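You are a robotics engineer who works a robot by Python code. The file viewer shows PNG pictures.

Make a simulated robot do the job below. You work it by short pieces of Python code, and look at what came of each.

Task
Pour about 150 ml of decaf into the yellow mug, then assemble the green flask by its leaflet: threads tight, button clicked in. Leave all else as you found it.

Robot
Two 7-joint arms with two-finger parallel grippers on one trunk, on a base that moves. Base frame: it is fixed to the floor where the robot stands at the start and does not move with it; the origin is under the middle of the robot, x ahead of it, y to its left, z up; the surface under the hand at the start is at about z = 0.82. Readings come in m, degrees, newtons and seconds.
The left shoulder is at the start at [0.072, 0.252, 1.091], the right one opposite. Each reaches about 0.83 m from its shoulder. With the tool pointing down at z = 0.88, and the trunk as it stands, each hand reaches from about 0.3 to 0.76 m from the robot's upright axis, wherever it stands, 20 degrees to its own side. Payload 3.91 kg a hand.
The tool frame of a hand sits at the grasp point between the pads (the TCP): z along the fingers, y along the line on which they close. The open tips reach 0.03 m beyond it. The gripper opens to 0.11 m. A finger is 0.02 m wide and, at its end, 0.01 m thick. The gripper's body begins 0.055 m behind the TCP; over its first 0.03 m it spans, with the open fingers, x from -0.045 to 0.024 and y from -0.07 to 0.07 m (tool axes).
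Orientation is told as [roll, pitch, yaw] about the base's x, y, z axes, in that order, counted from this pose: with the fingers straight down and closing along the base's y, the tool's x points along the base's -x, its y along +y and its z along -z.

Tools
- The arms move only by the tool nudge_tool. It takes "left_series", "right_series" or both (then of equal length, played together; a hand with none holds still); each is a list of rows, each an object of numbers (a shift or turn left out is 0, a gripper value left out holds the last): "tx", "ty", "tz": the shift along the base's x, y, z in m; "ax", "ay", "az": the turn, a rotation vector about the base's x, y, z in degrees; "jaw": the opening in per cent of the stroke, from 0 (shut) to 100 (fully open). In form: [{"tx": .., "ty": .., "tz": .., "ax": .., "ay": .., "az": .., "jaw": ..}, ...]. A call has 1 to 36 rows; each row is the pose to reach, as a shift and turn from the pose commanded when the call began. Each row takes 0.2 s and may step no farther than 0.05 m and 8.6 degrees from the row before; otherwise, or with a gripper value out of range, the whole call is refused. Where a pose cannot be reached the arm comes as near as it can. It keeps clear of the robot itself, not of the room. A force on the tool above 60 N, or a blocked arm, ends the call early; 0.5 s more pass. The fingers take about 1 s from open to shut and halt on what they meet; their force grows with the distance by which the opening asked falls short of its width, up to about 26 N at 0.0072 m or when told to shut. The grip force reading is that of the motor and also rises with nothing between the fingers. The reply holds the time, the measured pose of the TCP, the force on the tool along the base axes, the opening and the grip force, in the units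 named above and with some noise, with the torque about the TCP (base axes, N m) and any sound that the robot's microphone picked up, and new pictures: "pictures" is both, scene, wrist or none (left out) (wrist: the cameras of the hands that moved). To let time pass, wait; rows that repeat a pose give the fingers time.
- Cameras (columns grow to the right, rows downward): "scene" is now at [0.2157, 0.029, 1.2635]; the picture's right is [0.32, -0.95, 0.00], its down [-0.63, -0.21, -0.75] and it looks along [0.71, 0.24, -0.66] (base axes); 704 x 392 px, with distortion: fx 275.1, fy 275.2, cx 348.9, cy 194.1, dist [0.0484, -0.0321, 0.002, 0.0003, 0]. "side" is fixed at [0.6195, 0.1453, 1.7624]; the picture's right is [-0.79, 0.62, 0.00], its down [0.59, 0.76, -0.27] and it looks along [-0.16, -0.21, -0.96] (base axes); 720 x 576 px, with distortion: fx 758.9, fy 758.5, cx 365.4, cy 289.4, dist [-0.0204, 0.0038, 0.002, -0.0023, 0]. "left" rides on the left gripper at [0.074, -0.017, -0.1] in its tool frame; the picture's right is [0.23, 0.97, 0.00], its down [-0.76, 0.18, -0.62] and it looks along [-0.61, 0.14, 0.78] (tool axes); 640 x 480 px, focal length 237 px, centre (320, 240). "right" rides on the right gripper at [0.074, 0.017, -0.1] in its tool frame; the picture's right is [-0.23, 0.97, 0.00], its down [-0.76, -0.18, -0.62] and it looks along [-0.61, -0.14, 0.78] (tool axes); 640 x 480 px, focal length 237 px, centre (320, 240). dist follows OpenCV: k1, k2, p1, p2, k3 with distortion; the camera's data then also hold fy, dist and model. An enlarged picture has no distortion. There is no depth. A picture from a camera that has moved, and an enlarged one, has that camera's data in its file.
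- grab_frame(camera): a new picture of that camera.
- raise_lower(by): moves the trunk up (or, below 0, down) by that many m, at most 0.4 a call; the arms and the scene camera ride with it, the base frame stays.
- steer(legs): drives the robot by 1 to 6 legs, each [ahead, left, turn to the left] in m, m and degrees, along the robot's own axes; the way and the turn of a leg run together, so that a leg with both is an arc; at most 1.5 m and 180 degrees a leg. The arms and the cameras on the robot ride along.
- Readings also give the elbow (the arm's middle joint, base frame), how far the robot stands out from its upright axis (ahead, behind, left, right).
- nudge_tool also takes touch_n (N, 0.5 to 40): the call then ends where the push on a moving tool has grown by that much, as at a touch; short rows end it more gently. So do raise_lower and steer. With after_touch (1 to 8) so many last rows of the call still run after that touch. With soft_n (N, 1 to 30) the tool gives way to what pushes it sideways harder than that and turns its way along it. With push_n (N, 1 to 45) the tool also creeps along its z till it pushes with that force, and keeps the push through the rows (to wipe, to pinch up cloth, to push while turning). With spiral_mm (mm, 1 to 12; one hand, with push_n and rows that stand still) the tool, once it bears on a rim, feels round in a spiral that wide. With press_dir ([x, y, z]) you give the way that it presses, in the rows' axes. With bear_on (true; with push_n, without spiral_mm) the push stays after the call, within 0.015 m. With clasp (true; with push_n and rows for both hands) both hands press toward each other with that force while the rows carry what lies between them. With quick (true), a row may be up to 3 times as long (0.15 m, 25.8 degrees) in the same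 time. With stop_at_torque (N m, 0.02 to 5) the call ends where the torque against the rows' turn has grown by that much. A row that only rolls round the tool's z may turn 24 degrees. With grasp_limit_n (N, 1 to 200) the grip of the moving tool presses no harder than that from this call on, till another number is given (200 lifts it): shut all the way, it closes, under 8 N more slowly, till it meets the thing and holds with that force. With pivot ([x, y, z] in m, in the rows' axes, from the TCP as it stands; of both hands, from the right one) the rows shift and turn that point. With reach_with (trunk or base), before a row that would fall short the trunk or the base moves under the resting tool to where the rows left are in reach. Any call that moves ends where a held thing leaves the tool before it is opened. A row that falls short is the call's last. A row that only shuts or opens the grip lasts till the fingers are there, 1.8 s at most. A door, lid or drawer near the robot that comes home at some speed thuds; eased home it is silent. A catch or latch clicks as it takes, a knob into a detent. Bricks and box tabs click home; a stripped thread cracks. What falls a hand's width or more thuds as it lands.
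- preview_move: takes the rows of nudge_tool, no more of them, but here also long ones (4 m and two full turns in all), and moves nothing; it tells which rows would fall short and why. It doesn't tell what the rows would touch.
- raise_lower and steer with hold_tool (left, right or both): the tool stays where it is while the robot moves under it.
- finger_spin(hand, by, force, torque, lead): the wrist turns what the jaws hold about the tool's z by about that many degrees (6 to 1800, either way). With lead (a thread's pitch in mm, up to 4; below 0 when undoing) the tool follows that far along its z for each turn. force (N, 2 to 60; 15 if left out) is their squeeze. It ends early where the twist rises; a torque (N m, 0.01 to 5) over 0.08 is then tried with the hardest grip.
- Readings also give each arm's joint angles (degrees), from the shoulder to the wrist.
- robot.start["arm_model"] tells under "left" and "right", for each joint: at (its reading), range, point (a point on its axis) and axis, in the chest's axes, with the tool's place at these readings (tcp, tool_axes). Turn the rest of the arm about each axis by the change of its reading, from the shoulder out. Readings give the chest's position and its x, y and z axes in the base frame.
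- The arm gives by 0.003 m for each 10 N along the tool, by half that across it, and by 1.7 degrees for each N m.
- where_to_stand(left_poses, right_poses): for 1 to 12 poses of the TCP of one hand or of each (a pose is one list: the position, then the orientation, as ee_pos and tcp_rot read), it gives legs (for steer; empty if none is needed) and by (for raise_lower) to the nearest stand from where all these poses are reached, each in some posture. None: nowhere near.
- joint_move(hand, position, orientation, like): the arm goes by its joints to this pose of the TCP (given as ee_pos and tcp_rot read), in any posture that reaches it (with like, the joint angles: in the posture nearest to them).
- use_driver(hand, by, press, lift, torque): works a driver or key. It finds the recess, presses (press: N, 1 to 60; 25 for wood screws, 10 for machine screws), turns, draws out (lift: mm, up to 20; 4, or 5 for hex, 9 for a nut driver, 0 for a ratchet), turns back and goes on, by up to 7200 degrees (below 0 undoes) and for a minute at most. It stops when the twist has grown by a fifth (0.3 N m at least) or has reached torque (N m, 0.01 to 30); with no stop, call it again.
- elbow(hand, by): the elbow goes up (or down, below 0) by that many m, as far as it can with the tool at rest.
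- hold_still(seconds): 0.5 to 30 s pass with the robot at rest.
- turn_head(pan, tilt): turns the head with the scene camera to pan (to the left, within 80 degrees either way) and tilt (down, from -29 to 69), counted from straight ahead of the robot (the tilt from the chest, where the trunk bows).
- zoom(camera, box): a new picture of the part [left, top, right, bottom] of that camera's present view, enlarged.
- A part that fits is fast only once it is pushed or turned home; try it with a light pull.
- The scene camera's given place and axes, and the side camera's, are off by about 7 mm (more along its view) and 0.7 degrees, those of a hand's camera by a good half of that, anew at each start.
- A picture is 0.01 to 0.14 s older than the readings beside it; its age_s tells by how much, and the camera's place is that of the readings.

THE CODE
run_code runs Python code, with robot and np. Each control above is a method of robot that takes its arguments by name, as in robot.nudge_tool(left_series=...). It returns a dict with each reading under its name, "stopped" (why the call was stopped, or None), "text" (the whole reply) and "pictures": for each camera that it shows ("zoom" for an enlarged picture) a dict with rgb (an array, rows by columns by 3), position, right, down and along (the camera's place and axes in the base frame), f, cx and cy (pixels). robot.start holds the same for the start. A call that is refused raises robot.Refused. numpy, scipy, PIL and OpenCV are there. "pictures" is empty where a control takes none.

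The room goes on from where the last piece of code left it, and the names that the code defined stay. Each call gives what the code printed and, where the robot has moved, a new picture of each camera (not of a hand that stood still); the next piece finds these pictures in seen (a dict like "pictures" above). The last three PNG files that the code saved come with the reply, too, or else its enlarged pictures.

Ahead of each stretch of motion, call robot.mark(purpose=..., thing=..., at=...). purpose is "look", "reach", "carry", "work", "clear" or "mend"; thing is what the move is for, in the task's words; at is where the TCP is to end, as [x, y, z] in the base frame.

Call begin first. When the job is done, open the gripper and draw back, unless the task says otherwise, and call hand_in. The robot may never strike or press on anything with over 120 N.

Request:
begin()

```text
The code runs in /workdir/runs/start0.
t: 0.0
left_ee_pos: [0.3983, 0.2545, 1.0629]
left_tcp_rot: [0.0, -0.1, 0.1]
left_contact_force: [-0.4, 0.1, -0.2]
left_moment: [0.0, 0.01, 0.05]
left_gripper_width: 0.11
left_finger_force: 0.1
left_joint angles: [-1.9, 128.2, 52.4, 122.1, -56.5, 83.7, -123.0]
left_elbow: [0.2073, 0.498, 1.2703]
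right_ee_pos: [0.4982, -0.0289, 1.0437]
right_tcp_rot: [-0.1, -0.1, 0.0]
right_contact_force: [0.5, 0.5, -0.4]
right_moment: [0.01, 0.02, -0.02]
right_gripper_width: 0.11
right_finger_force: 0.0
right_joint angles: [131.4, 15.1, -80.0, 88.5, -79.5, 103.0, -104.4]
right_elbow: [0.3954, -0.3117, 1.1581]
trunk travel left (down, up): [-0.355, 0.159]
robot x, y, heading: [0.0015, 0.003, 0.0]
stands out: [0.542, 0.305, 0.575, 0.377]
chest position: [0.0554, 0.0001, 1.1011]
chest axes: [[0.8625, 0.0, -0.506], [0.0, 1.0, 0.0], [0.506, 0.0, 0.8625]]
head pan, tilt: [18.7, 41.4]
at 0 s; pictures: scene, right, left, side
```

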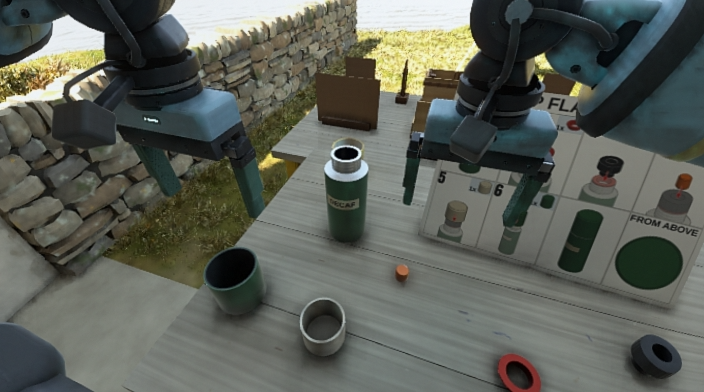

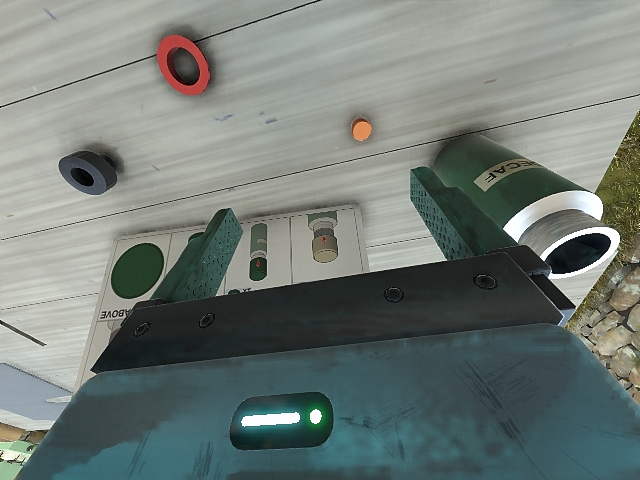

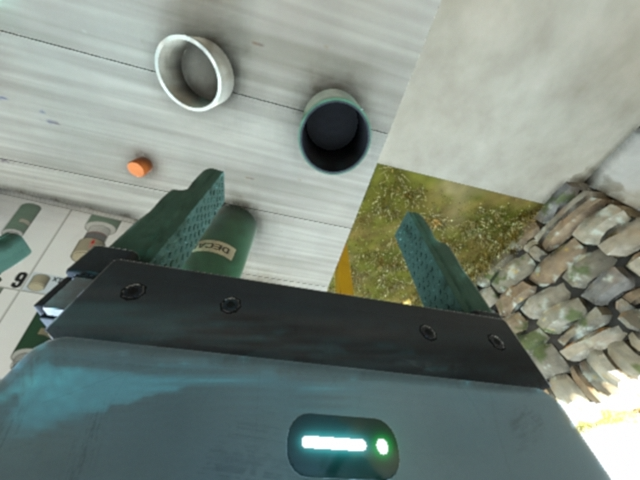

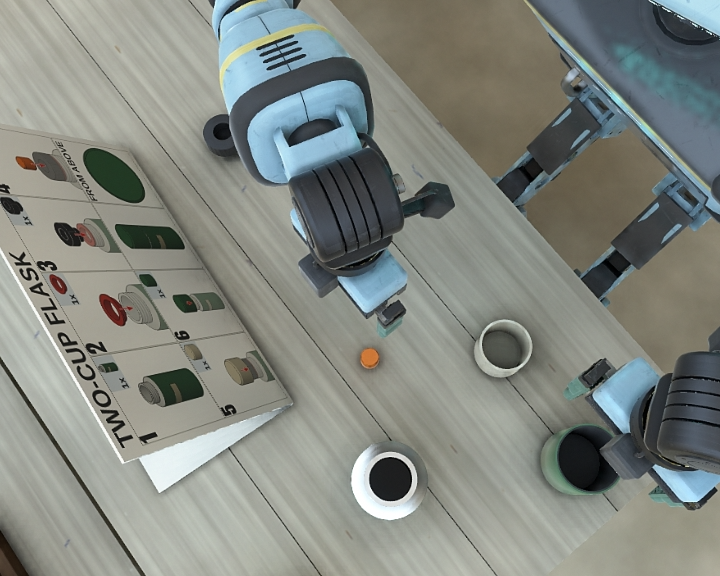

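```python
from PIL import Image
import numpy as np
print(robot.start.keys())
print(robot.start['arm_model'])
def save(p,name):
    Image.fromarray(p['rgb']).save(name)
r=robot.zoom(camera='side',box=[0,120,310,480]); print(r['text']); z=r['pictures']['zoom']; print(z['rgb'].shape)
Image.fromarray(z['rgb']).rotate(-115,expand=True,resample=Image.BICUBIC).save('a.png')
r=robot.zoom(camera='scene',box=[400,80,704,320]); save(r['pictures']['zoom'],'b.png')
r=robot.zoom(camera='scene',box=[290,120,410,250]); save(r['pictures']['zoom'],'c.png')
```

```text
dict_keys(['stopped', 'text', 't', 'left_ee_pos', 'left_tcp_rot', 'left_contact_force', 'left_moment', 'left_gripper_width', 'left_finger_force', 'left_joint angles', 'left_elbow', 'right_ee_pos', 'right_tcp_rot', 'right_contact_force', 'right_moment', 'right_gripper_width', 'right_finger_force', 'right_joint angles', 'right_elbow', 'trunk travel left (down, up)', 'robot x, y, heading', 'stands out', 'chest position', 'chest axes', 'head pan, tilt', 'pictures', 'arm_model'])
{'left': {'at': [-1.91, 128.25, 52.43, 122.14, -56.47, 83.72, -122.96], 'range': [[-66.0, 170.0], [-23.0, 147.0], [-147.0, 147.0], [2.0, 144.0], [-164.0, 164.0], [-115.0, 115.0], [-172.0, 172.0]], 'point': [[0.02, 0.182, 0.0], [0.02, 0.252, 0.0], [0.0221, 0.3304, 0.0618], [0.0458, 0.4986, 0.224], [0.1077, 0.4289, 0.267], [0.2169, 0.2548, 0.3047], [0.2448, 0.2548, 0.2573]], 'axis': [[0.0, -1.0, 0.0], [0.9994, 0.0, -0.0333], [-0.0206, -0.7854, -0.6187], [0.7762, 0.3775, -0.505], [-0.5226, 0.8333, -0.1804], [0.7228, 0.5452, 0.4246], [-0.5066, 0.0001, 0.8622]], 'slides': [False, False, False, False, False, False, False], 'tcp': [0.3132, 0.2548, 0.1409], 'tool_axes': [[-0.8622, -0.0014, -0.5065], [-0.0012, 1.0, -0.0008], [0.5066, -0.0001, -0.8622]]}, 'right':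 {'at': [131.42, 15.09, -80.03, 88.5, -79.48, 102.97, -104.43], 'range': [[-66.0, 170.0], [-23.0, 147.0], [-147.0, 147.0], [2.0, 144.0], [-164.0, 164.0], [-115.0, 115.0], [-172.0, 172.0]], 'point': [[0.02, -0.182, 0.0], [0.02, -0.252, 0.0], [0.0923, -0.278, 0.0638], [0.2633, -0.3101, 0.2216], [0.2945, -0.2259, 0.2715], [0.3147, -0.0287, 0.3376], [0.3425, -0.0288, 0.2902]], 'axis': [[0.0, -1.0, 0.0], [0.6616, 0.0, -0.7499], [0.724, -0.2604, 0.6387], [-0.6854, -0.1671, 0.7088], [0.0968, 0.9438, 0.3161], [-0.8348, 0.2499, -0.4906], [0.5065, -0.0009, -0.8622]], 'slides': [False, False, False, False, False, False, False], 'tcp': [0.4109, -0.0289, 0.1738], 'tool_axes': [[-0.8622, 0.0007, -0.5065], [0.0011, 1.0, -0.0004], [0.5065, -0.0009, -0.8622]]}}
1.60 times; it has an f, cx and cy of its own
(579, 720, 3)
at 0 s; pictures: a.png, b.png, c.png
```

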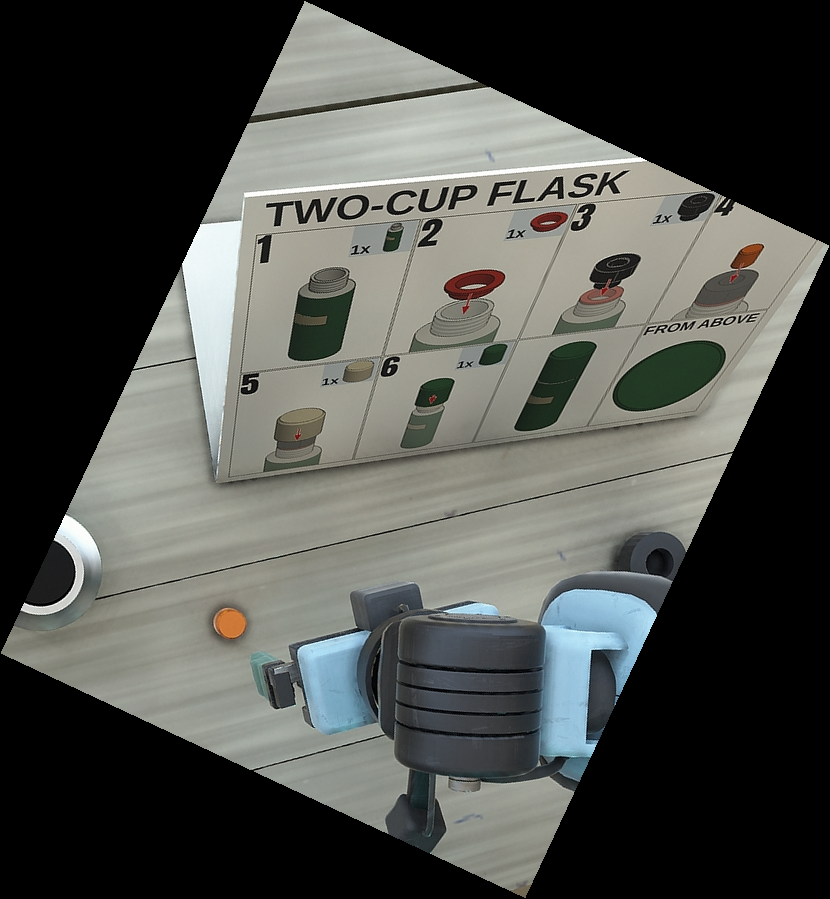

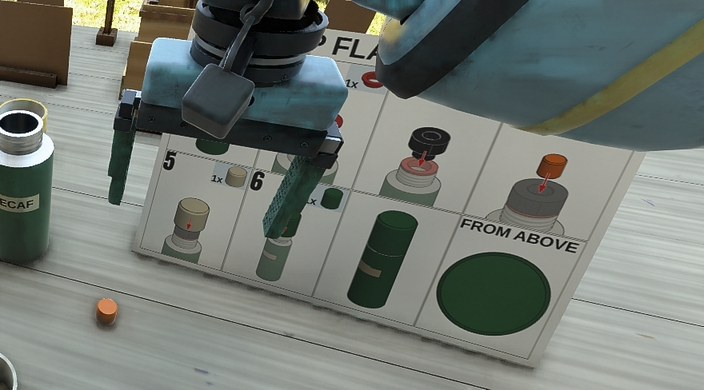

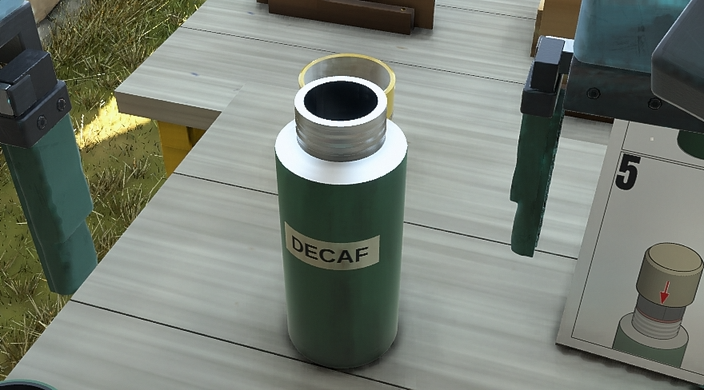

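```python
import cv2
S=robot.start['pictures']
for k,p in S.items(): print(k,{a:(b if a!='rgb' else b.shape) for a,b in p.items()})
def zoom(cam,box,name=None):
    p=robot.zoom(camera=cam,box=[int(b) for b in box])['pictures']['zoom']
    if name: save(p,name)
    return p
z1=zoom('side',[80,330,220,460]); z2=zoom('side',[30,190,190,350]); z3=zoom('side',[130,260,290,420]); z4=zoom('side',[0,120,150,270])
ims=[Image.fromarray(z['rgb']).rotate(-115,expand=False,resample=Image.BICUBIC) for z in (z1,z2,z3,z4)]
ims[1].save('a.png'); ims[2].save('b.png'); ims[3].save('c.png')
```

```text
scene {'position': array([0.2157, 0.029 , 1.2635]), 'right': array([ 0.3214, -0.947 ,  0.    ]), 'down': array([-0.6259, -0.2124, -0.7505]), 'along': array([ 0.7107,  0.2412, -0.6609]), 'f': 275.1, 'cx': 348.9, 'cy': 194.1, 'fy': 275.2, 'dist': array([ 0.0484, -0.0321,  0.002 ,  0.0003,  0.    ]), 'model': 'radial', 'age_s': 0.081, 'rgb': (392, 704, 3)}
right {'position': array([ 0.4236, -0.0137,  1.1425]), 'right': array([ 2.290e-01,  9.734e-01, -2.000e-04]), 'down': array([ 0.7609, -0.1789,  0.6237]), 'along': array([ 0.6071, -0.1429, -0.7817]), 'f': 236.8, 'cx': 320.0, 'cy': 240.0, 'age_s': 0.09, 'rgb': (480, 640, 3)}
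left {'position': array([0.3224, 0.2371, 1.1646]), 'right': array([-2.284e-01,  9.735e-01, -9.000e-04]), 'down': array([0.7607, 0.179 , 0.6239]), 'along': array([ 0.6075,  0.1418, -0.7816]), 'f': 236.8, 'cx': 320.0, 'cy': 240.0, 'age_s': 0.088, 'rgb': (480, 640, 3)}
side {'position': array([0.6195, 0.1453, 1.7624]), 'right': array([-0.7871,  0.6168,  0.    ]), 'down': array([ 0.5946,  0.7588, -0.2659]), 'along': array([-0.164 , -0.2093, -0.964 ]), 'f': 758.9, 'cx': 365.4, 'cy': 289.4, 'fy': 758.5, 'dist': array([-0.0204,  0.0038,  0.002 , -0.0023,  0.    ]), 'model': 'radial', 'age_s': 0.098, 'rgb': (576, 720, 3)}
at 0 s; pictures: a.png, b.png, c.png
```

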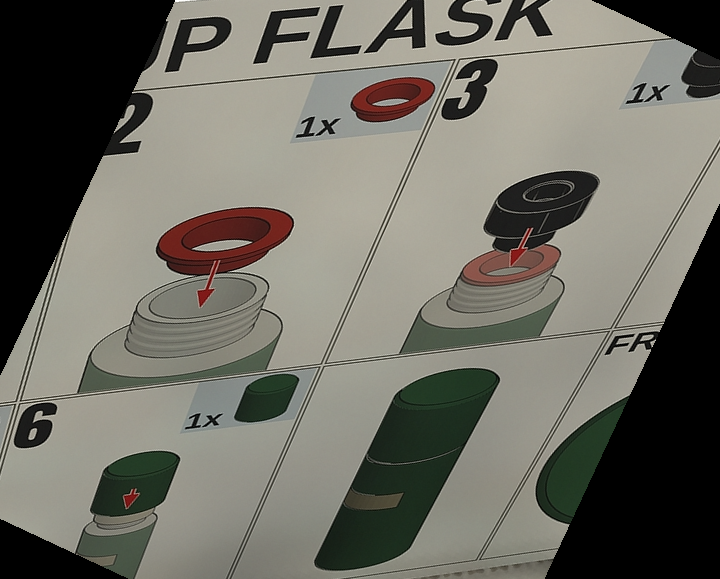

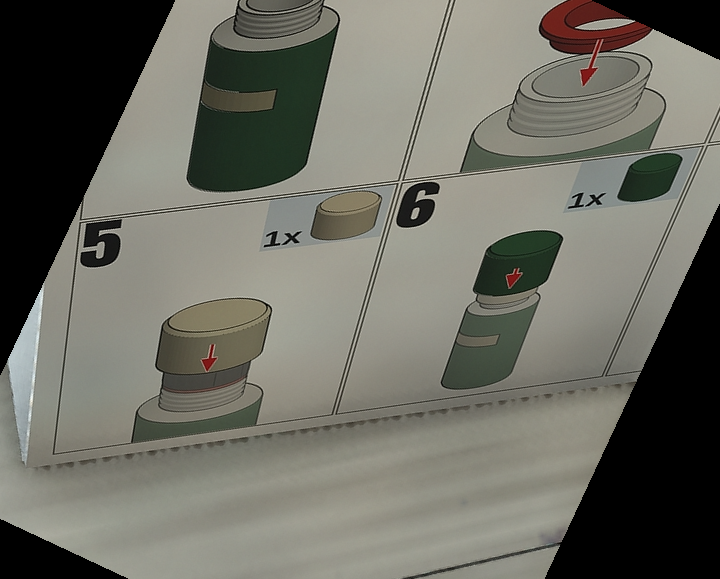

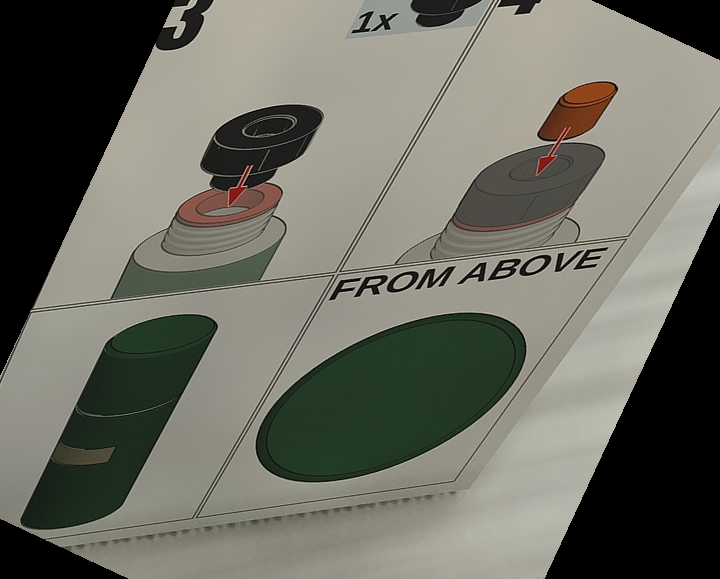

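```python
def ray(p,u,v):
    f=p['f']; fy=p.get('fy',f)
    if 'dist' in p and p['dist'] is not None:
        K=np.array([[f,0,p['cx']],[0,fy,p['cy']],[0,0,1.]])
        x,y=cv2.undistortPoints(np.array([[[u,v]]],float),K,np.array(p['dist'],float))[0,0]
    else: x,y=(u-p['cx'])/f,(v-p['cy'])/fy
    d=np.array(p['along'])+x*np.array(p['right'])+y*np.array(p['down'])
    return np.array(p['position'],float),d/np.linalg.norm(d)
def onz(p,u,v,z):
    o,d=ray(p,u,v); return o+d*(z-o[2])/d[2]
def proj(p,X):
    X=np.atleast_2d(X)-np.array(p['position'])
    c=np.stack([X@np.array(p['right']),X@np.array(p['down']),X@np.array(p['along'])],1)
    x=c[:,0]/c[:,2]; y=c[:,1]/c[:,2]
    if 'dist' in p and p['dist'] is not None:
        k1,k2,p1,p2,k3=p['dist']; r2=x*x+y*y; k=1+k1*r2+k2*r2*r2+k3*r2**3
        x,y=x*k+2*p1*x*y+p2*(r2+2*x*x), y*k+p1*(r2+2*y*y)+2*p2*x*y
    return np.stack([x*p['f']+p['cx'],y*p.get('fy',p['f'])+p['cy']],1)
def tri(*obs):
    A=np.zeros((3,3)); b=np.zeros(3); R=[]
    for p,u,v in obs:
        o,d=ray(p,u,v); M=np.eye(3)-np.outer(d,d); A+=M; b+=M@o; R.append((o,M))
    X=np.linalg.solve(A,b); return X,[round(float(np.linalg.norm(M@(X-o))),4) for o,M in R]
np.set_printoptions(precision=4,suppress=True)
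print('flask mouth',tri((S['scene'],347,153.5),(S['side'],393,479),(S['right'],581,253)))
print('button top',tri((S['scene'],402,269.5),(S['side'],370,358),(S['right'],362,130),(S['left'],137,169)))
print('white cup',tri((S['scene'],322.5,320),(S['side'],506.5,345),(S['left'],188,73)))
print('green cup',tri((S['scene'],231,267),(S['side'],588,460),(S['left'],335,137)))
print('stopper',tri((S['scene'],660,354),(S['side'],222,134),(S['right'],82,176)))
print('ring',tri((S['scene'],519,374),(S['right'],183,65)))
zs=zoom('side',[330,420,450,540],'a.png')
zb=zoom('side',[450,300,650,510],'b.png')
zc=zoom('scene',[320,130,376,180],'c.png')
```

```text
flask mouth (array([0.5858, 0.1522, 1.009 ]), [0.0056, 0.005, 0.0011])
button top (array([0.5082, 0.0208, 0.8435]), [0.0091, 0.0052, 0.0038, 0.004])
white cup (array([0.3726, 0.1141, 0.8732]), [0.0069, 0.0066, 0.0039])
green cup (array([0.3921, 0.271 , 0.8978]), [0.0076, 0.0075, 0.0038])
stopper (array([ 0.4799, -0.3325,  0.8562]), [0.0054, 0.0035, 0.0058])
ring (array([ 0.4024, -0.1469,  0.8449]), [0.0039, 0.0039])
at 0 s; pictures: a.png, b.png, c.png
```

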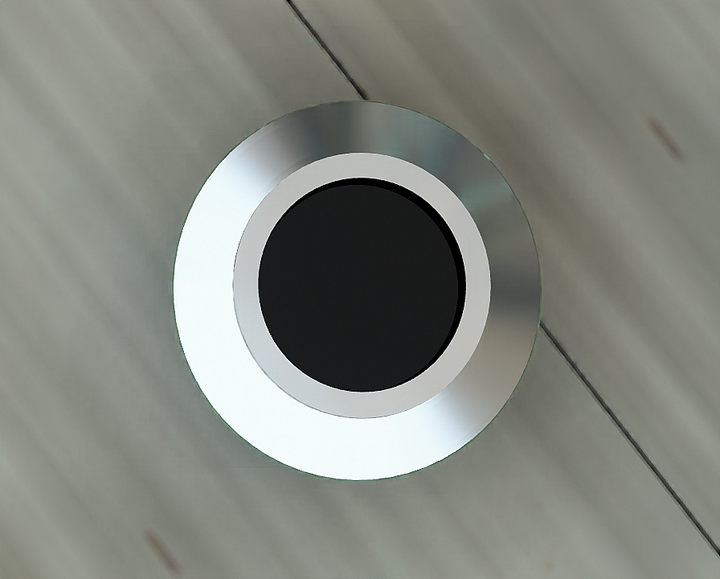

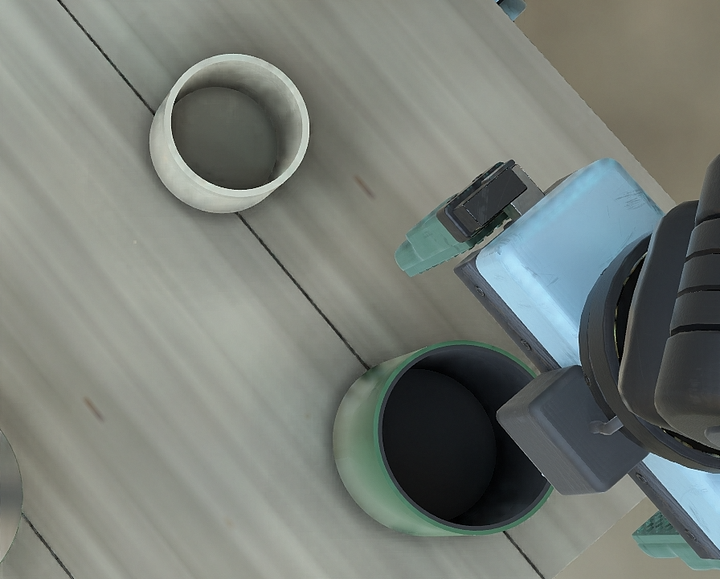

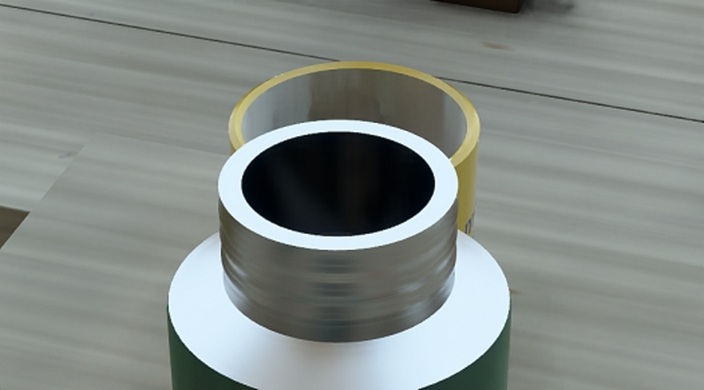

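```python
for z in (0.90,0.92): print(onz(zc,355,126,z), np.linalg.norm(onz(zc,229,126,z)-onz(zc,481,126,z)))
def montage(ps,name,cols=2,w=None):
    ims=[Image.fromarray(p['rgb'] if isinstance(p,dict) else p) for p in ps]
    W=max(i.width for i in ims); H=max(i.height for i in ims); rows=(len(ims)+cols-1)//cols
    M=Image.new('RGB',(W*cols,H*rows))
    for k,i in enumerate(ims): M.paste(i,((k%cols)*W,(k//cols)*H))
    M.save(name)
Z={}
Z['ring_sc']=zoom('scene',[465,340,575,392]); Z['ring_r']=zoom('right',[130,25,237,105])
Z['stop_sc']=zoom('scene',[600,325,704,390]); Z['stop_r']=zoom('right',[35,132,142,212]); Z['stop_sd']=zoom('side',[160,85,280,181])
Z['but_sc']=zoom('scene',[345,240,460,305]); Z['but_r']=zoom('right',[308,90,415,170]); Z['but_sd']=zoom('side',[310,310,430,406]); Z['but_l']=zoom('left',[85,128,192,208])
montage([Z['ring_sc'],Z['ring_r']],'a.png'); montage([Z['stop_sc'],Z['stop_r'],Z['stop_sd']],'b.png'); montage([Z['but_sc'],Z['but_r'],Z['but_sd'],Z['but_l']],'c.png')
```

```text
[0.7773 0.2208 0.9   ] 0.08035129144533448
[0.7464 0.2103 0.92  ] 0.07593031254875482
at 0 s; pictures: a.png, b.png, c.png
```

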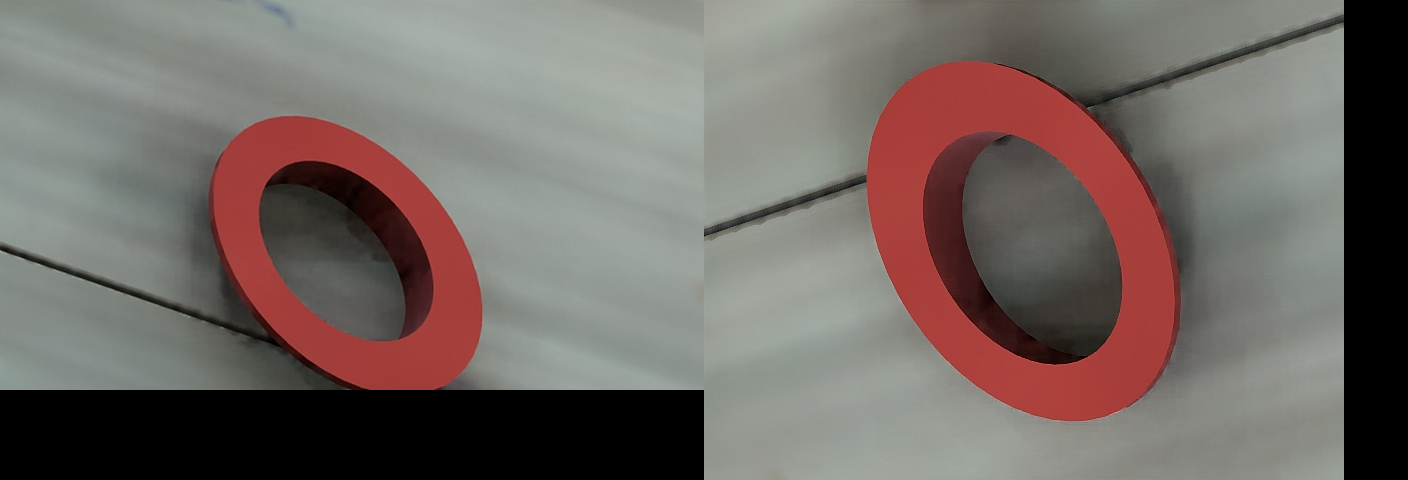

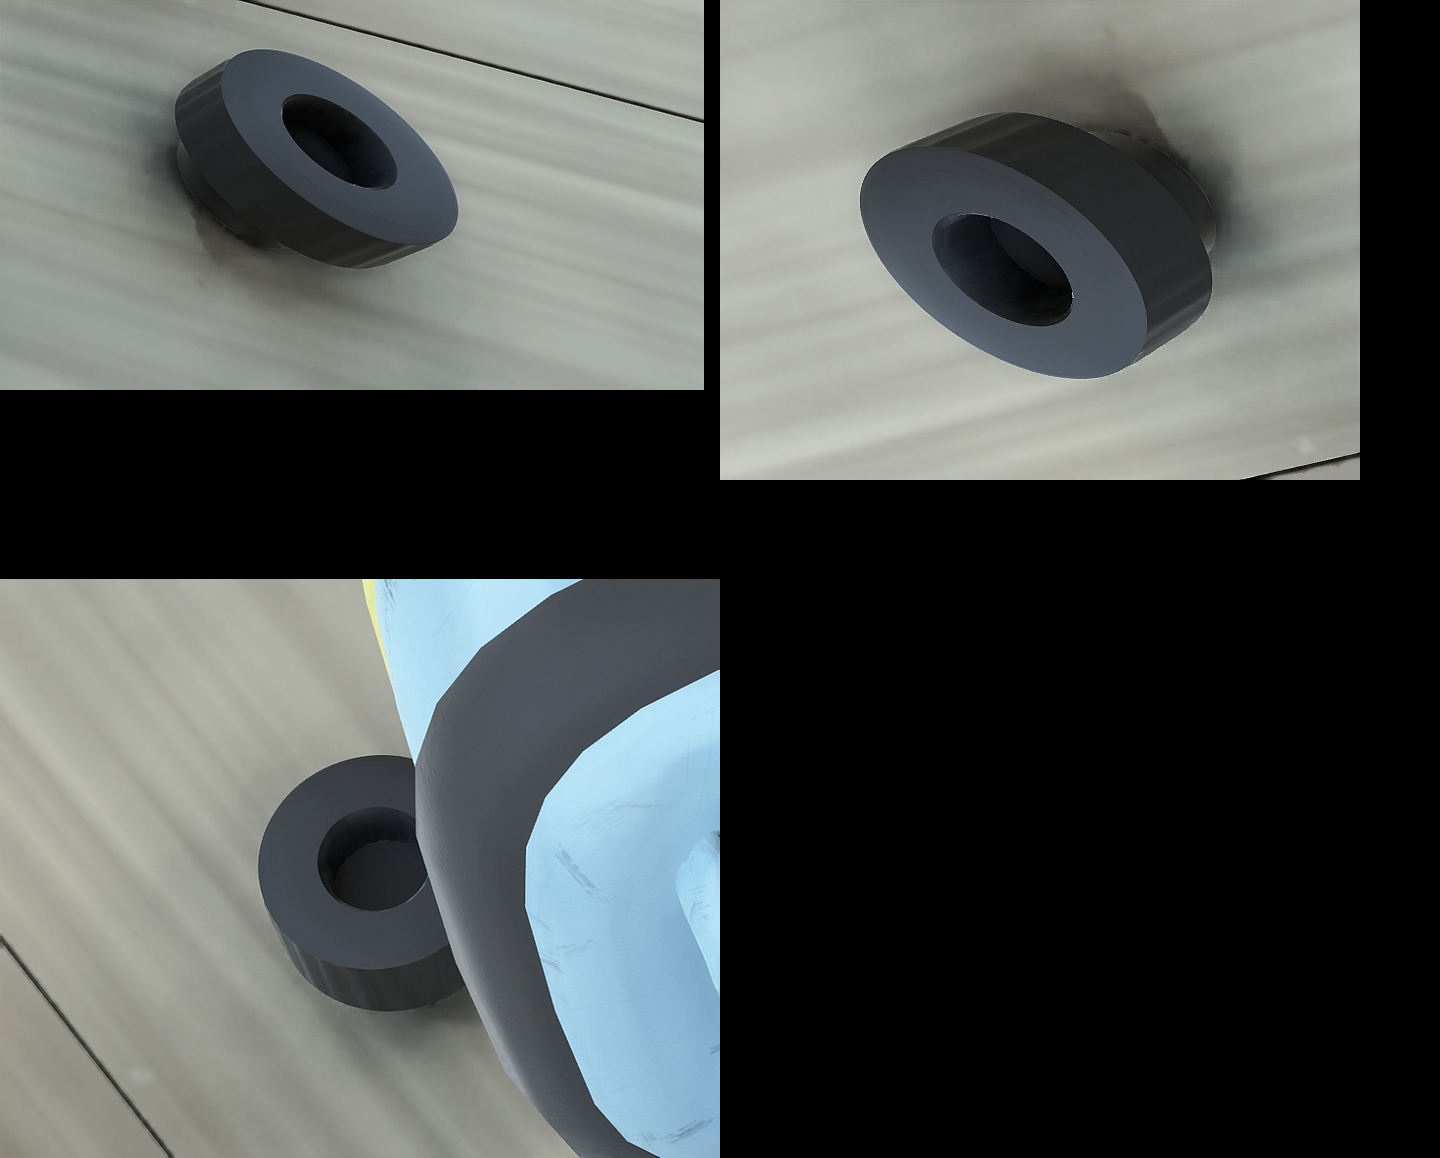

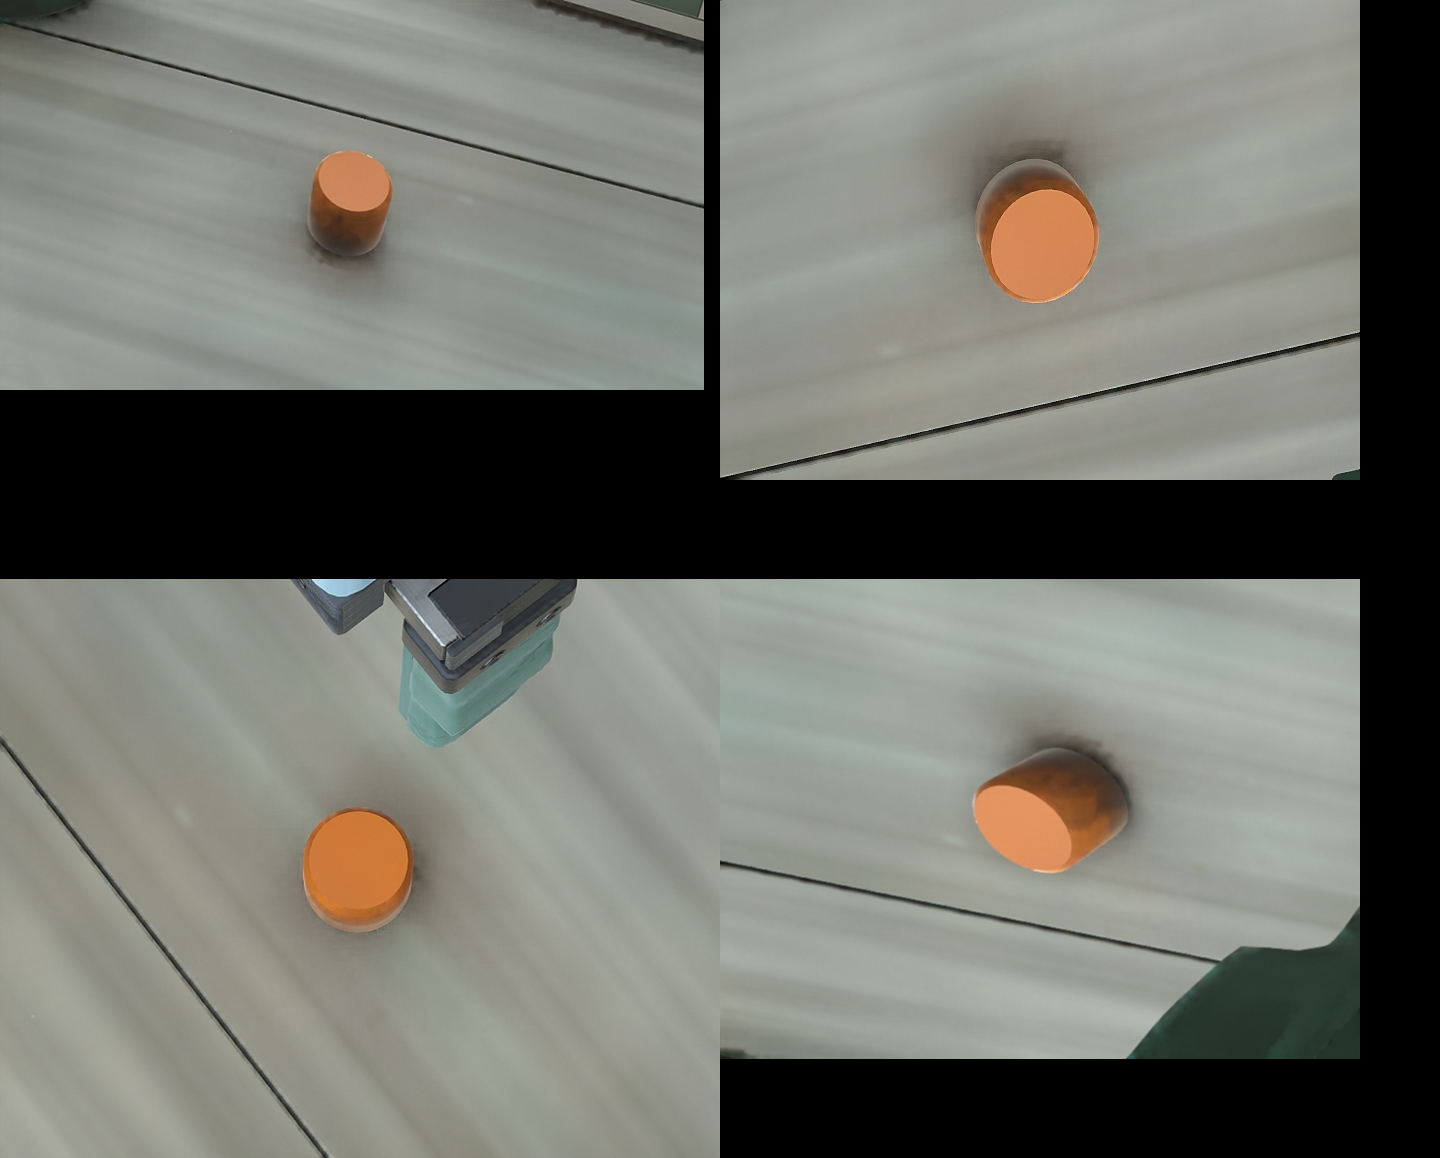

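```python
print({a:b for a,b in Z['ring_r'].items() if a!='rgb'})
print({a:b for a,b in zs.items() if a!='rgb'})
Z['fl_sd']=zs; Z['cups_sd']=zb; Z['mouth_sc']=zc
Z['fl_r']=zoom('right',[420,120,640,290]); Z['fl_sc']=zoom('scene',[250,130,450,250])
Z['wc_l']=zoom('left',[135,25,255,120]); Z['gc_l']=zoom('left',[270,80,400,180]); Z['wc_sc']=zoom('scene',[262,290,384,362]); Z['gc_sc']=zoom('scene',[165,240,305,322])
montage([Z['fl_r'],Z['fl_sc']],'a.png'); montage([Z['wc_l'],Z['wc_sc']],'b.png'); montage([Z['gc_l'],Z['gc_sc']],'c.png')
```

```text
{'position': array([ 0.4236, -0.0137,  1.1425]), 'right': array([ 0.229 ,  0.9734, -0.0002]), 'down': array([ 0.7609, -0.1789,  0.6237]), 'along': array([ 0.6071, -0.1429, -0.7817]), 'f': 1416.3, 'cx': 1136.4, 'cy': 1286.7, 'age_s': 0.09}
{'position': array([0.6195, 0.1453, 1.7624]), 'right': array([-0.7871,  0.6168,  0.    ]), 'down': array([ 0.5946,  0.7588, -0.2659]), 'along': array([-0.164 , -0.2093, -0.964 ]), 'f': 3648.2, 'cx': 240.5, 'cy': -628.0, 'age_s': 0.098}
at 0 s; pictures: a.png, b.png, c.png
```

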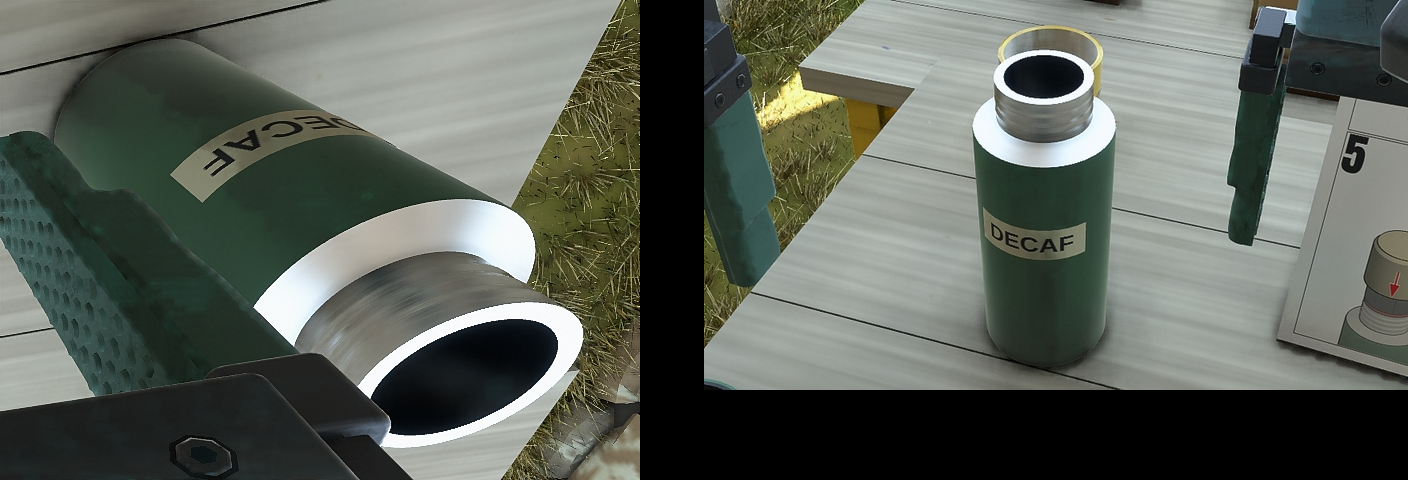

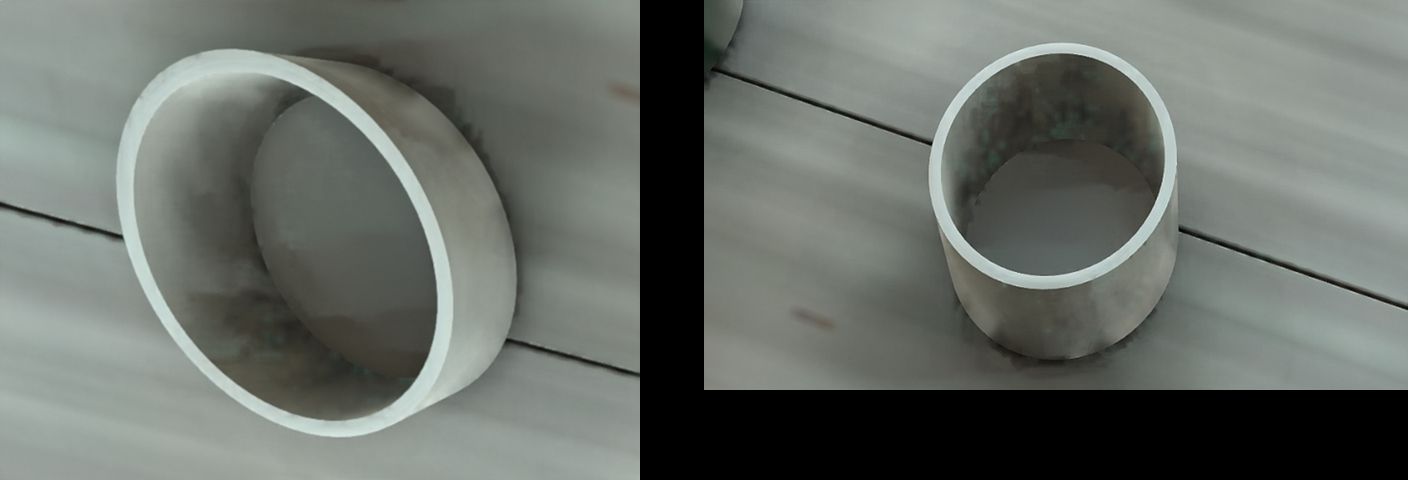

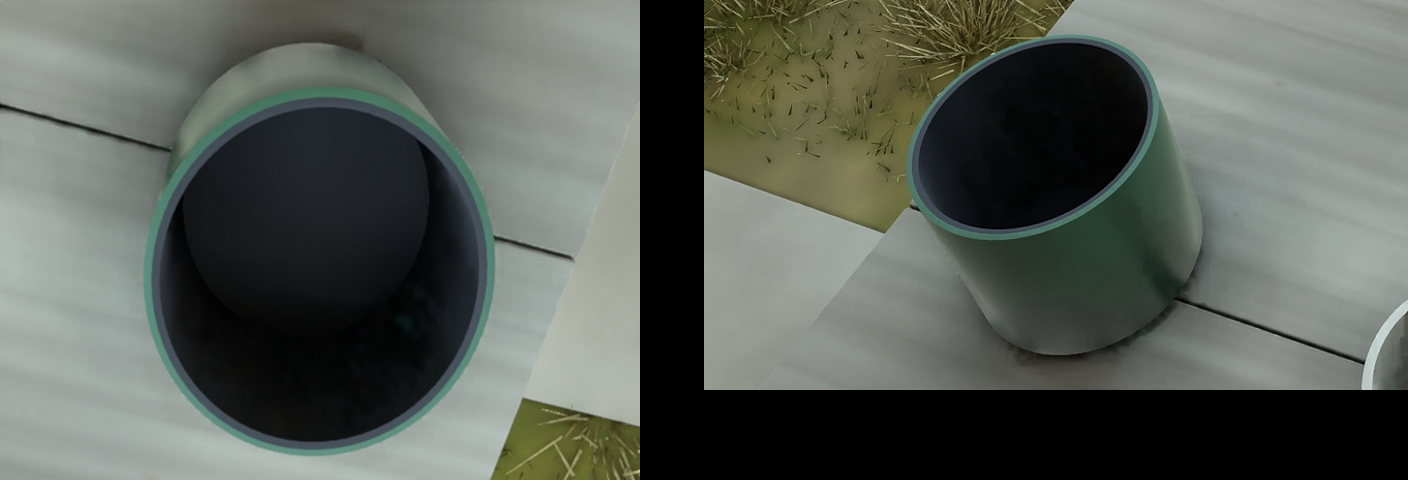

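```python
from scipy.spatial.transform import Rotation as Rot
from scipy.optimize import least_squares
from scipy.ndimage import map_coordinates, gaussian_filter
CAL={c:np.zeros(6) for c in ('scene','side','left','right')}
def corr(p,cam,cal=None):
    c=(cal or CAL)[cam]; q=dict(p)
    A=np.stack([p['right'],p['down'],p['along']],1); U,_,Vt=np.linalg.svd(A); A=U@Vt
    q['position']=np.array(p['position'])+A@c[:3]; B=A@Rot.from_rotvec(c[3:]).as_matrix()
    q['right'],q['down'],q['along']=B.T; return q
def bp(p,uv,z):
    uv=np.asarray(uv,float); d=p['along']+np.outer((uv[:,0]-p['cx'])/p['f'],p['right'])+np.outer((uv[:,1]-p['cy'])/p['f'],p['down'])
    return p['position']+d*((z-p['position'][2])/d[:,2])[:,None]
def cres(p,uv,x,y,z,r):
    uv=np.asarray(uv,float)
    g=lambda w: np.hypot(*(bp(p,w,z)[:,:2]-[x,y]).T)-r
    g0=g(uv); return g0/np.hypot(g(uv+[1,0])-g0,g(uv+[0,1])-g0)
def circ(x,y,z,r,n=120):
    a=np.linspace(0,2*np.pi,n,endpoint=False); return np.stack([x+r*np.cos(a),y+r*np.sin(a),0*a+z],1)
P=dict(fx=.586,fy=.152,fz=1.009,fro=.027,fri=.0215,fsz=.972,fR=.039,T=.82,
 wx=.373,wy=.114,wz=.873,wro=.033,wri=.03,gx=.392,gy=.271,gz=.898,gro=.039,gri=.035,
 bx=.508,by=.021,bz=.843,brt=.01,br=.0115,sx=.48,sy=-.332,sz=.856,sro=.027,sri=.012,sz2=.84,srb=.017,rx=.402,ry=-.147,rz=.83,rro=.027,rri=.017)
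C=dict(fo=('fx','fy','fz','fro'),fi=('fx','fy','fz','fri'),fs=('fx','fy','fsz','fR'),fb=('fx','fy','T','fR'),
 wo=('wx','wy','wz','wro'),wi=('wx','wy','wz','wri'),go=('gx','gy','gz','gro'),gi=('gx','gy','gz','gri'),
 bt=('bx','by','bz','brt'),bb=('bx','by','T','br'),so=('sx','sy','sz','sro'),si=('sx','sy','sz','sri'),sl=('sx','sy','sz2','sro'),sb=('sx','sy','T','srb'),
 ro=('rx','ry','rz','rro'),ri=('rx','ry','rz','rri'),rb=('rx','ry','T','rri'),wb=('wx','wy','T','wro'),gb=('gx','gy','T','gro'))
def off(pts,dx,dy): return [(a-dx,b-dy) for a,b in pts]
OBS=[('side','fl_sd','fo',[(360,153),(491,285),(362,418),(233,286)]),('side','fl_sd','fi',[(361,178),(466,285),(362,392),(259,286)]),('side','fl_sd','fs',[(357,100),(541,290),(357,480),(174,290)]),
('scene','mouth_sc','fo',[(338,120),(458,185),(338,250),(218,185)]),('scene','mouth_sc','fi',[(338,131),(435,183),(338,236),(242,184)]),
('scene','fl_sc','fs',off([(973,124),(1115,124),(1044,166)],704,0)),
('right','fl_r','fo',[(583,335),(530,302),(420,447)]),('right','fl_r','fi',[(558,345),(515,318),(420,434),(372,405)]),('right','fl_r','fs',[(535,248),(460,199),(256,303)]),
('left','wc_l','wo',[(232,49),(117,180),(340,437),(453,305)]),('left','wc_l','wi',[(240,73),(134,185),(335,421),(438,300)]),
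('scene','wc_sc','wo',off([(1060,43),(929,172),(1046,289),(1177,155)],704,0)),('scene','wc_sc','wi',off([(1060,53),(941,172),(1046,276),(1165,155)],704,0)),
('side','cups_sd','wo',[(236,54),(310,127),(236,199),(163,126)]),
('left','gc_l','go',[(325,87),(145,280),(315,456),(495,262)]),('left','gc_l','gi',[(325,107),(160,280),(315,441),(479,265)]),
('scene','gc_sc','go',off([(1075,35),(907,168),(990,240),(1159,100)],704,0)),('side','cups_sd','go',[(468,341),(373,435),(475,536)]),
('scene','but_sc','bt',[(353,152),(318,180),(355,211),(389,183)]),('right','but_r','bt',off([(1047,190),(991,250),(1038,299),(1095,238)],720,0)),
('side','but_sd','bt',off([(358,811),(309,860),(358,909),(408,860)],0,579)),('left','but_l','bt',off([(1007,786),(975,813),(1042,870),(1071,843)],720,579)),
('scene','stop_sc','so',[(262,49),(221,88),(415,246),(458,207)]),('scene','stop_sc','si',[(303,94),(282,112),(378,190),(398,172)]),('scene','stop_sc','sl',[(175,108),(362,268)]),
('right','stop_r','so',off([(920,147),(860,198),(1085,379),(1147,325)],720,0)),('right','stop_r','si',off([(968,213),(932,240),(1042,326),(1074,298)],720,0)),('right','stop_r','sl',off([(1008,112),(1212,275)],720,0)),
('side','stop_sd','so',off([(380,755),(258,865),(372,968)],0,579)),('side','stop_sd','si',off([(378,807),(317,860),(374,911)],0,579)),('side','stop_sd','sl',off([(388,1011)],0,579)),
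('scene','ring_sc','ro',[(293,116),(213,190),(482,315)]),('scene','ring_sc','ri',[(311,161),(259,210),(383,341),(433,290)]),('scene','ring_sc','rb',[(290,183),(405,310)]),
('right','ring_r','ro',off([(966,61),(867,180),(1073,421),(1175,298)],704,0)),('right','ring_r','ri',off([(990,131),(923,208),(1056,364),(1122,285)],704,0)),('right','ring_r','rb',off([(962,205)],704,0)),
('right','stop_r','sb',off([(1217,222)],720,0)),('scene','stop_sc','sb',[(177,160)]),
('right','but_r','bb',off([(1035,159),(976,222)],720,0)),('scene','but_sc','bb',[(347,256)]),('side','but_sd','bb',off([(358,932)],0,579)),('left','but_l','bb',off([(1128,810),(1058,748)],720,579)),
]
SIG={'scene':[.007,.007,.01]+[.012]*3,'side':[.007,.007,.012]+[.012]*3,'left':[.004]*3+[.007]*3,'right':[.004]*3+[.007]*3}
def bundle(OBS,extra=None,verbose=True):
    keys=list(P); cams=list(CAL)
    x0=np.r_[[P[k] for k in keys],np.concatenate([CAL[c] for c in cams])]
    def un(x): return dict(zip(keys,x)),{c:x[len(keys)+6*i:len(keys)+6*i+6] for i,c in enumerate(cams)}
    def f(x):
        p,cal=un(x); R=[]
        for cam,pic,c,pts in OBS:
            R.append(cres(corr(Z[pic],cam,cal),pts,*[p[k] for k in C[c]])/max(1,np.sqrt(len(pts)/6)))
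        for c in cams: R.append(cal[c]/SIG[c])
        R.append((x[:len(keys)]-x0[:len(keys)])/.2)
        if extra: R.append(np.array(extra(p,cal)))
        return np.concatenate(R)
    s=least_squares(f,x0,x_scale=1e-3); p,cal=un(s.x); P.update(p); CAL.update(cal)
    sd=np.sqrt(np.diag(np.linalg.inv(s.jac.T@s.jac)))
    if verbose:
        print('  '.join(f'{k}={P[k]:.4f}({sd[i]*1e3:.1f})' for i,k in enumerate(keys))); print(CAL); print('cost',s.cost)
        for cam,pic,c,pts in OBS:
            e=cres(corr(Z[pic],cam),pts,*[P[k] for k in C[c]])
            if np.sqrt((e**2).mean())>1.5: print(pic,c,np.round(e[:6],1))
bundle(OBS,lambda p,cal:[(p['T']-.82)/.004])
```

```text
fx=0.5854(3.2)  fy=0.1483(2.7)  fz=1.0102(2.3)  fro=0.0259(0.3)  fri=0.0208(0.2)  fsz=0.9803(2.4)  fR=0.0384(0.4)  T=0.8210(3.2)  wx=0.3727(2.6)  wy=0.1126(2.6)  wz=0.8689(3.0)  wro=0.0321(0.3)  wri=0.0289(0.3)  gx=0.3911(2.7)  gy=0.2706(3.0)  gz=0.8971(2.9)  gro=0.0389(0.4)  gri=0.0354(0.4)  bx=0.5066(2.9)  by=0.0185(2.8)  bz=0.8431(3.1)  brt=0.0102(0.1)  br=0.0112(0.2)  sx=0.4748(3.3)  sy=-0.3338(4.9)  sz=0.8618(3.0)  sro=0.0258(0.3)  sri=0.0127(0.1)  sz2=0.8401(3.2)  srb=0.0154(0.5)  rx=0.4023(2.9)  ry=-0.1568(3.6)  rz=0.8347(3.1)  rro=0.0257(0.2)  rri=0.0166(0.2)
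{'scene': array([ 0.0095,  0.0054, -0.0051,  0.0068,  0.0009,  0.0056]), 'side': array([ 0.0017, -0.    , -0.004 ,  0.0019,  0.0039,  0.0019]), 'left': array([ 0.0007, -0.0009,  0.0025,  0.0032,  0.0029, -0.0012]), 'right': array([ 0.0022,  0.0011, -0.0015,  0.0026, -0.0056, -0.0015])}
cost 36.188071617424015
at 0 s; pictures: none, as the robot has not moved
```

```python
SC={k:corr(v,k) for k,v in S.items()}
for uv in [(340,10),(500,190),(640,355),(620,508),(548,575)]: print('edge side',onz(SC['side'],*uv,.821))
for uv in [(127,388),(303,160),(272,152),(320,100)]: print('edge scene',onz(SC['scene'],*uv,.821))
print('leaflet bottom',onz(SC['side'],293,404,.821),onz(SC['side'],132,149,.821),onz(SC['side'],161,492,.821))
for uv in [(318,122),(378,130),(402,103),(412,132)]: print('back things',onz(SC['scene'],*uv,.821))
for z in (.89,.90,.91,.92,.93):
    m=onz(corr(zc,'scene'),355,126,z); print(z,m,proj(SC['side'],circ(m[0],m[1],.821,.038))[:,1].min())
AM=robot.start['arm_model']; ST=robot.start
def fk(h,q,st=None):
    st=st or ST; m=AM[h]; R=np.eye(3); t=np.zeros(3); pts=[]
    for i in range(7):
        p=np.array(m['point'][i]); a=np.array(m['axis'][i]); a=a/np.linalg.norm(a); pts.append(R@p+t)
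        Ri=Rot.from_rotvec(a*np.radians(q[i]-m['at'][i])).as_matrix(); t=t+R@(p-Ri@p); R=R@Ri
    Cx=np.array(st['chest axes']).T; c=np.array(st['chest position'])
    return Cx@(R@np.array(m['tcp'])+t)+c, Cx@R@np.array(m['tool_axes']).T, np.array(pts)@Cx.T+c
R0=np.diag([-1.,1,-1])
def rpy2R(r): return Rot.from_euler('xyz',r,degrees=True).as_matrix()@R0
def R2rpy(R): return Rot.from_matrix(R@R0.T).as_euler('xyz',degrees=True)
for h in ('left','right'): print(fk(h,ST[h+'_joint angles']))
Z['rh_sc']=zoom('scene',[380,0,704,230],'a.png'); Z['rh_sd']=zoom('side',[220,100,480,350],'b.png'); Z['lh_sc']=zoom('scene',[0,0,300,230],'c.png')
```

```text
edge side [ 0.2223 -0.4097  0.821 ]
edge side [ 0.2253 -0.0544  0.821 ]
edge side [0.233  0.2261 0.821 ]
edge side [0.3816 0.3466 0.821 ]
edge side [0.5003 0.3491 0.821 ]
edge scene [0.2242 0.3385 0.821 ]
edge scene [0.7935 0.3522 0.821 ]
edge scene [0.8029 0.4576 0.821 ]
edge scene [1.2042 0.4738 0.821 ]
leaflet bottom [0.6155 0.0031 0.821 ] [ 0.5804 -0.4104  0.821 ] [ 0.8033 -0.0106  0.821 ]
back things [1.0246 0.4053 0.821 ]
back things [1.0332 0.1919 0.821 ]
back things [1.2755 0.1558 0.821 ]
back things [1.054  0.0824 0.821 ]
0.89 [0.7971 0.2162 0.89  ] 613.6959432736721
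0.9 [0.7814 0.2109 0.9   ] 600.8371002423589
0.91 [0.7657 0.2056 0.91  ] 588.0795644825323
0.92 [0.75   0.2002 0.92  ] 575.4225711576228
0.93 [0.7343 0.1949 0.93  ] 562.8653703763496
(array([0.3971, 0.2552, 1.0642]), array([[-0.9999, -0.002 ,  0.0013],
       [-0.002 ,  1.    , -0.001 ],
       [-0.0012, -0.0009, -1.    ]]), array([[0.0726, 0.1821, 1.091 ],
       [0.0726, 0.2521, 1.091 ],
       [0.1057, 0.3306, 1.1432],
       [0.2081, 0.4989, 1.271 ],
       [0.2833, 0.4293, 1.2768],
       [0.3968, 0.2553, 1.2542],
       [0.397 , 0.2553, 1.1992]]))
(array([ 0.4978, -0.0289,  1.0431]), array([[-0.9999,  0.0014,  0.0006],
       [ 0.0014,  1.    , -0.001 ],
       [-0.0006, -0.001 , -0.9999]]), array([[ 0.0726, -0.1819,  1.091 ],
       [ 0.0726, -0.2519,  1.091 ],
       [ 0.1673, -0.2779,  1.1094],
       [ 0.3946, -0.3101,  1.1589],
       [ 0.4468, -0.2259,  1.1862],
       [ 0.4977, -0.0287,  1.2331],
       [ 0.4977, -0.0288,  1.1781]]))
at 0 s; pictures: a.png, b.png, c.png
```

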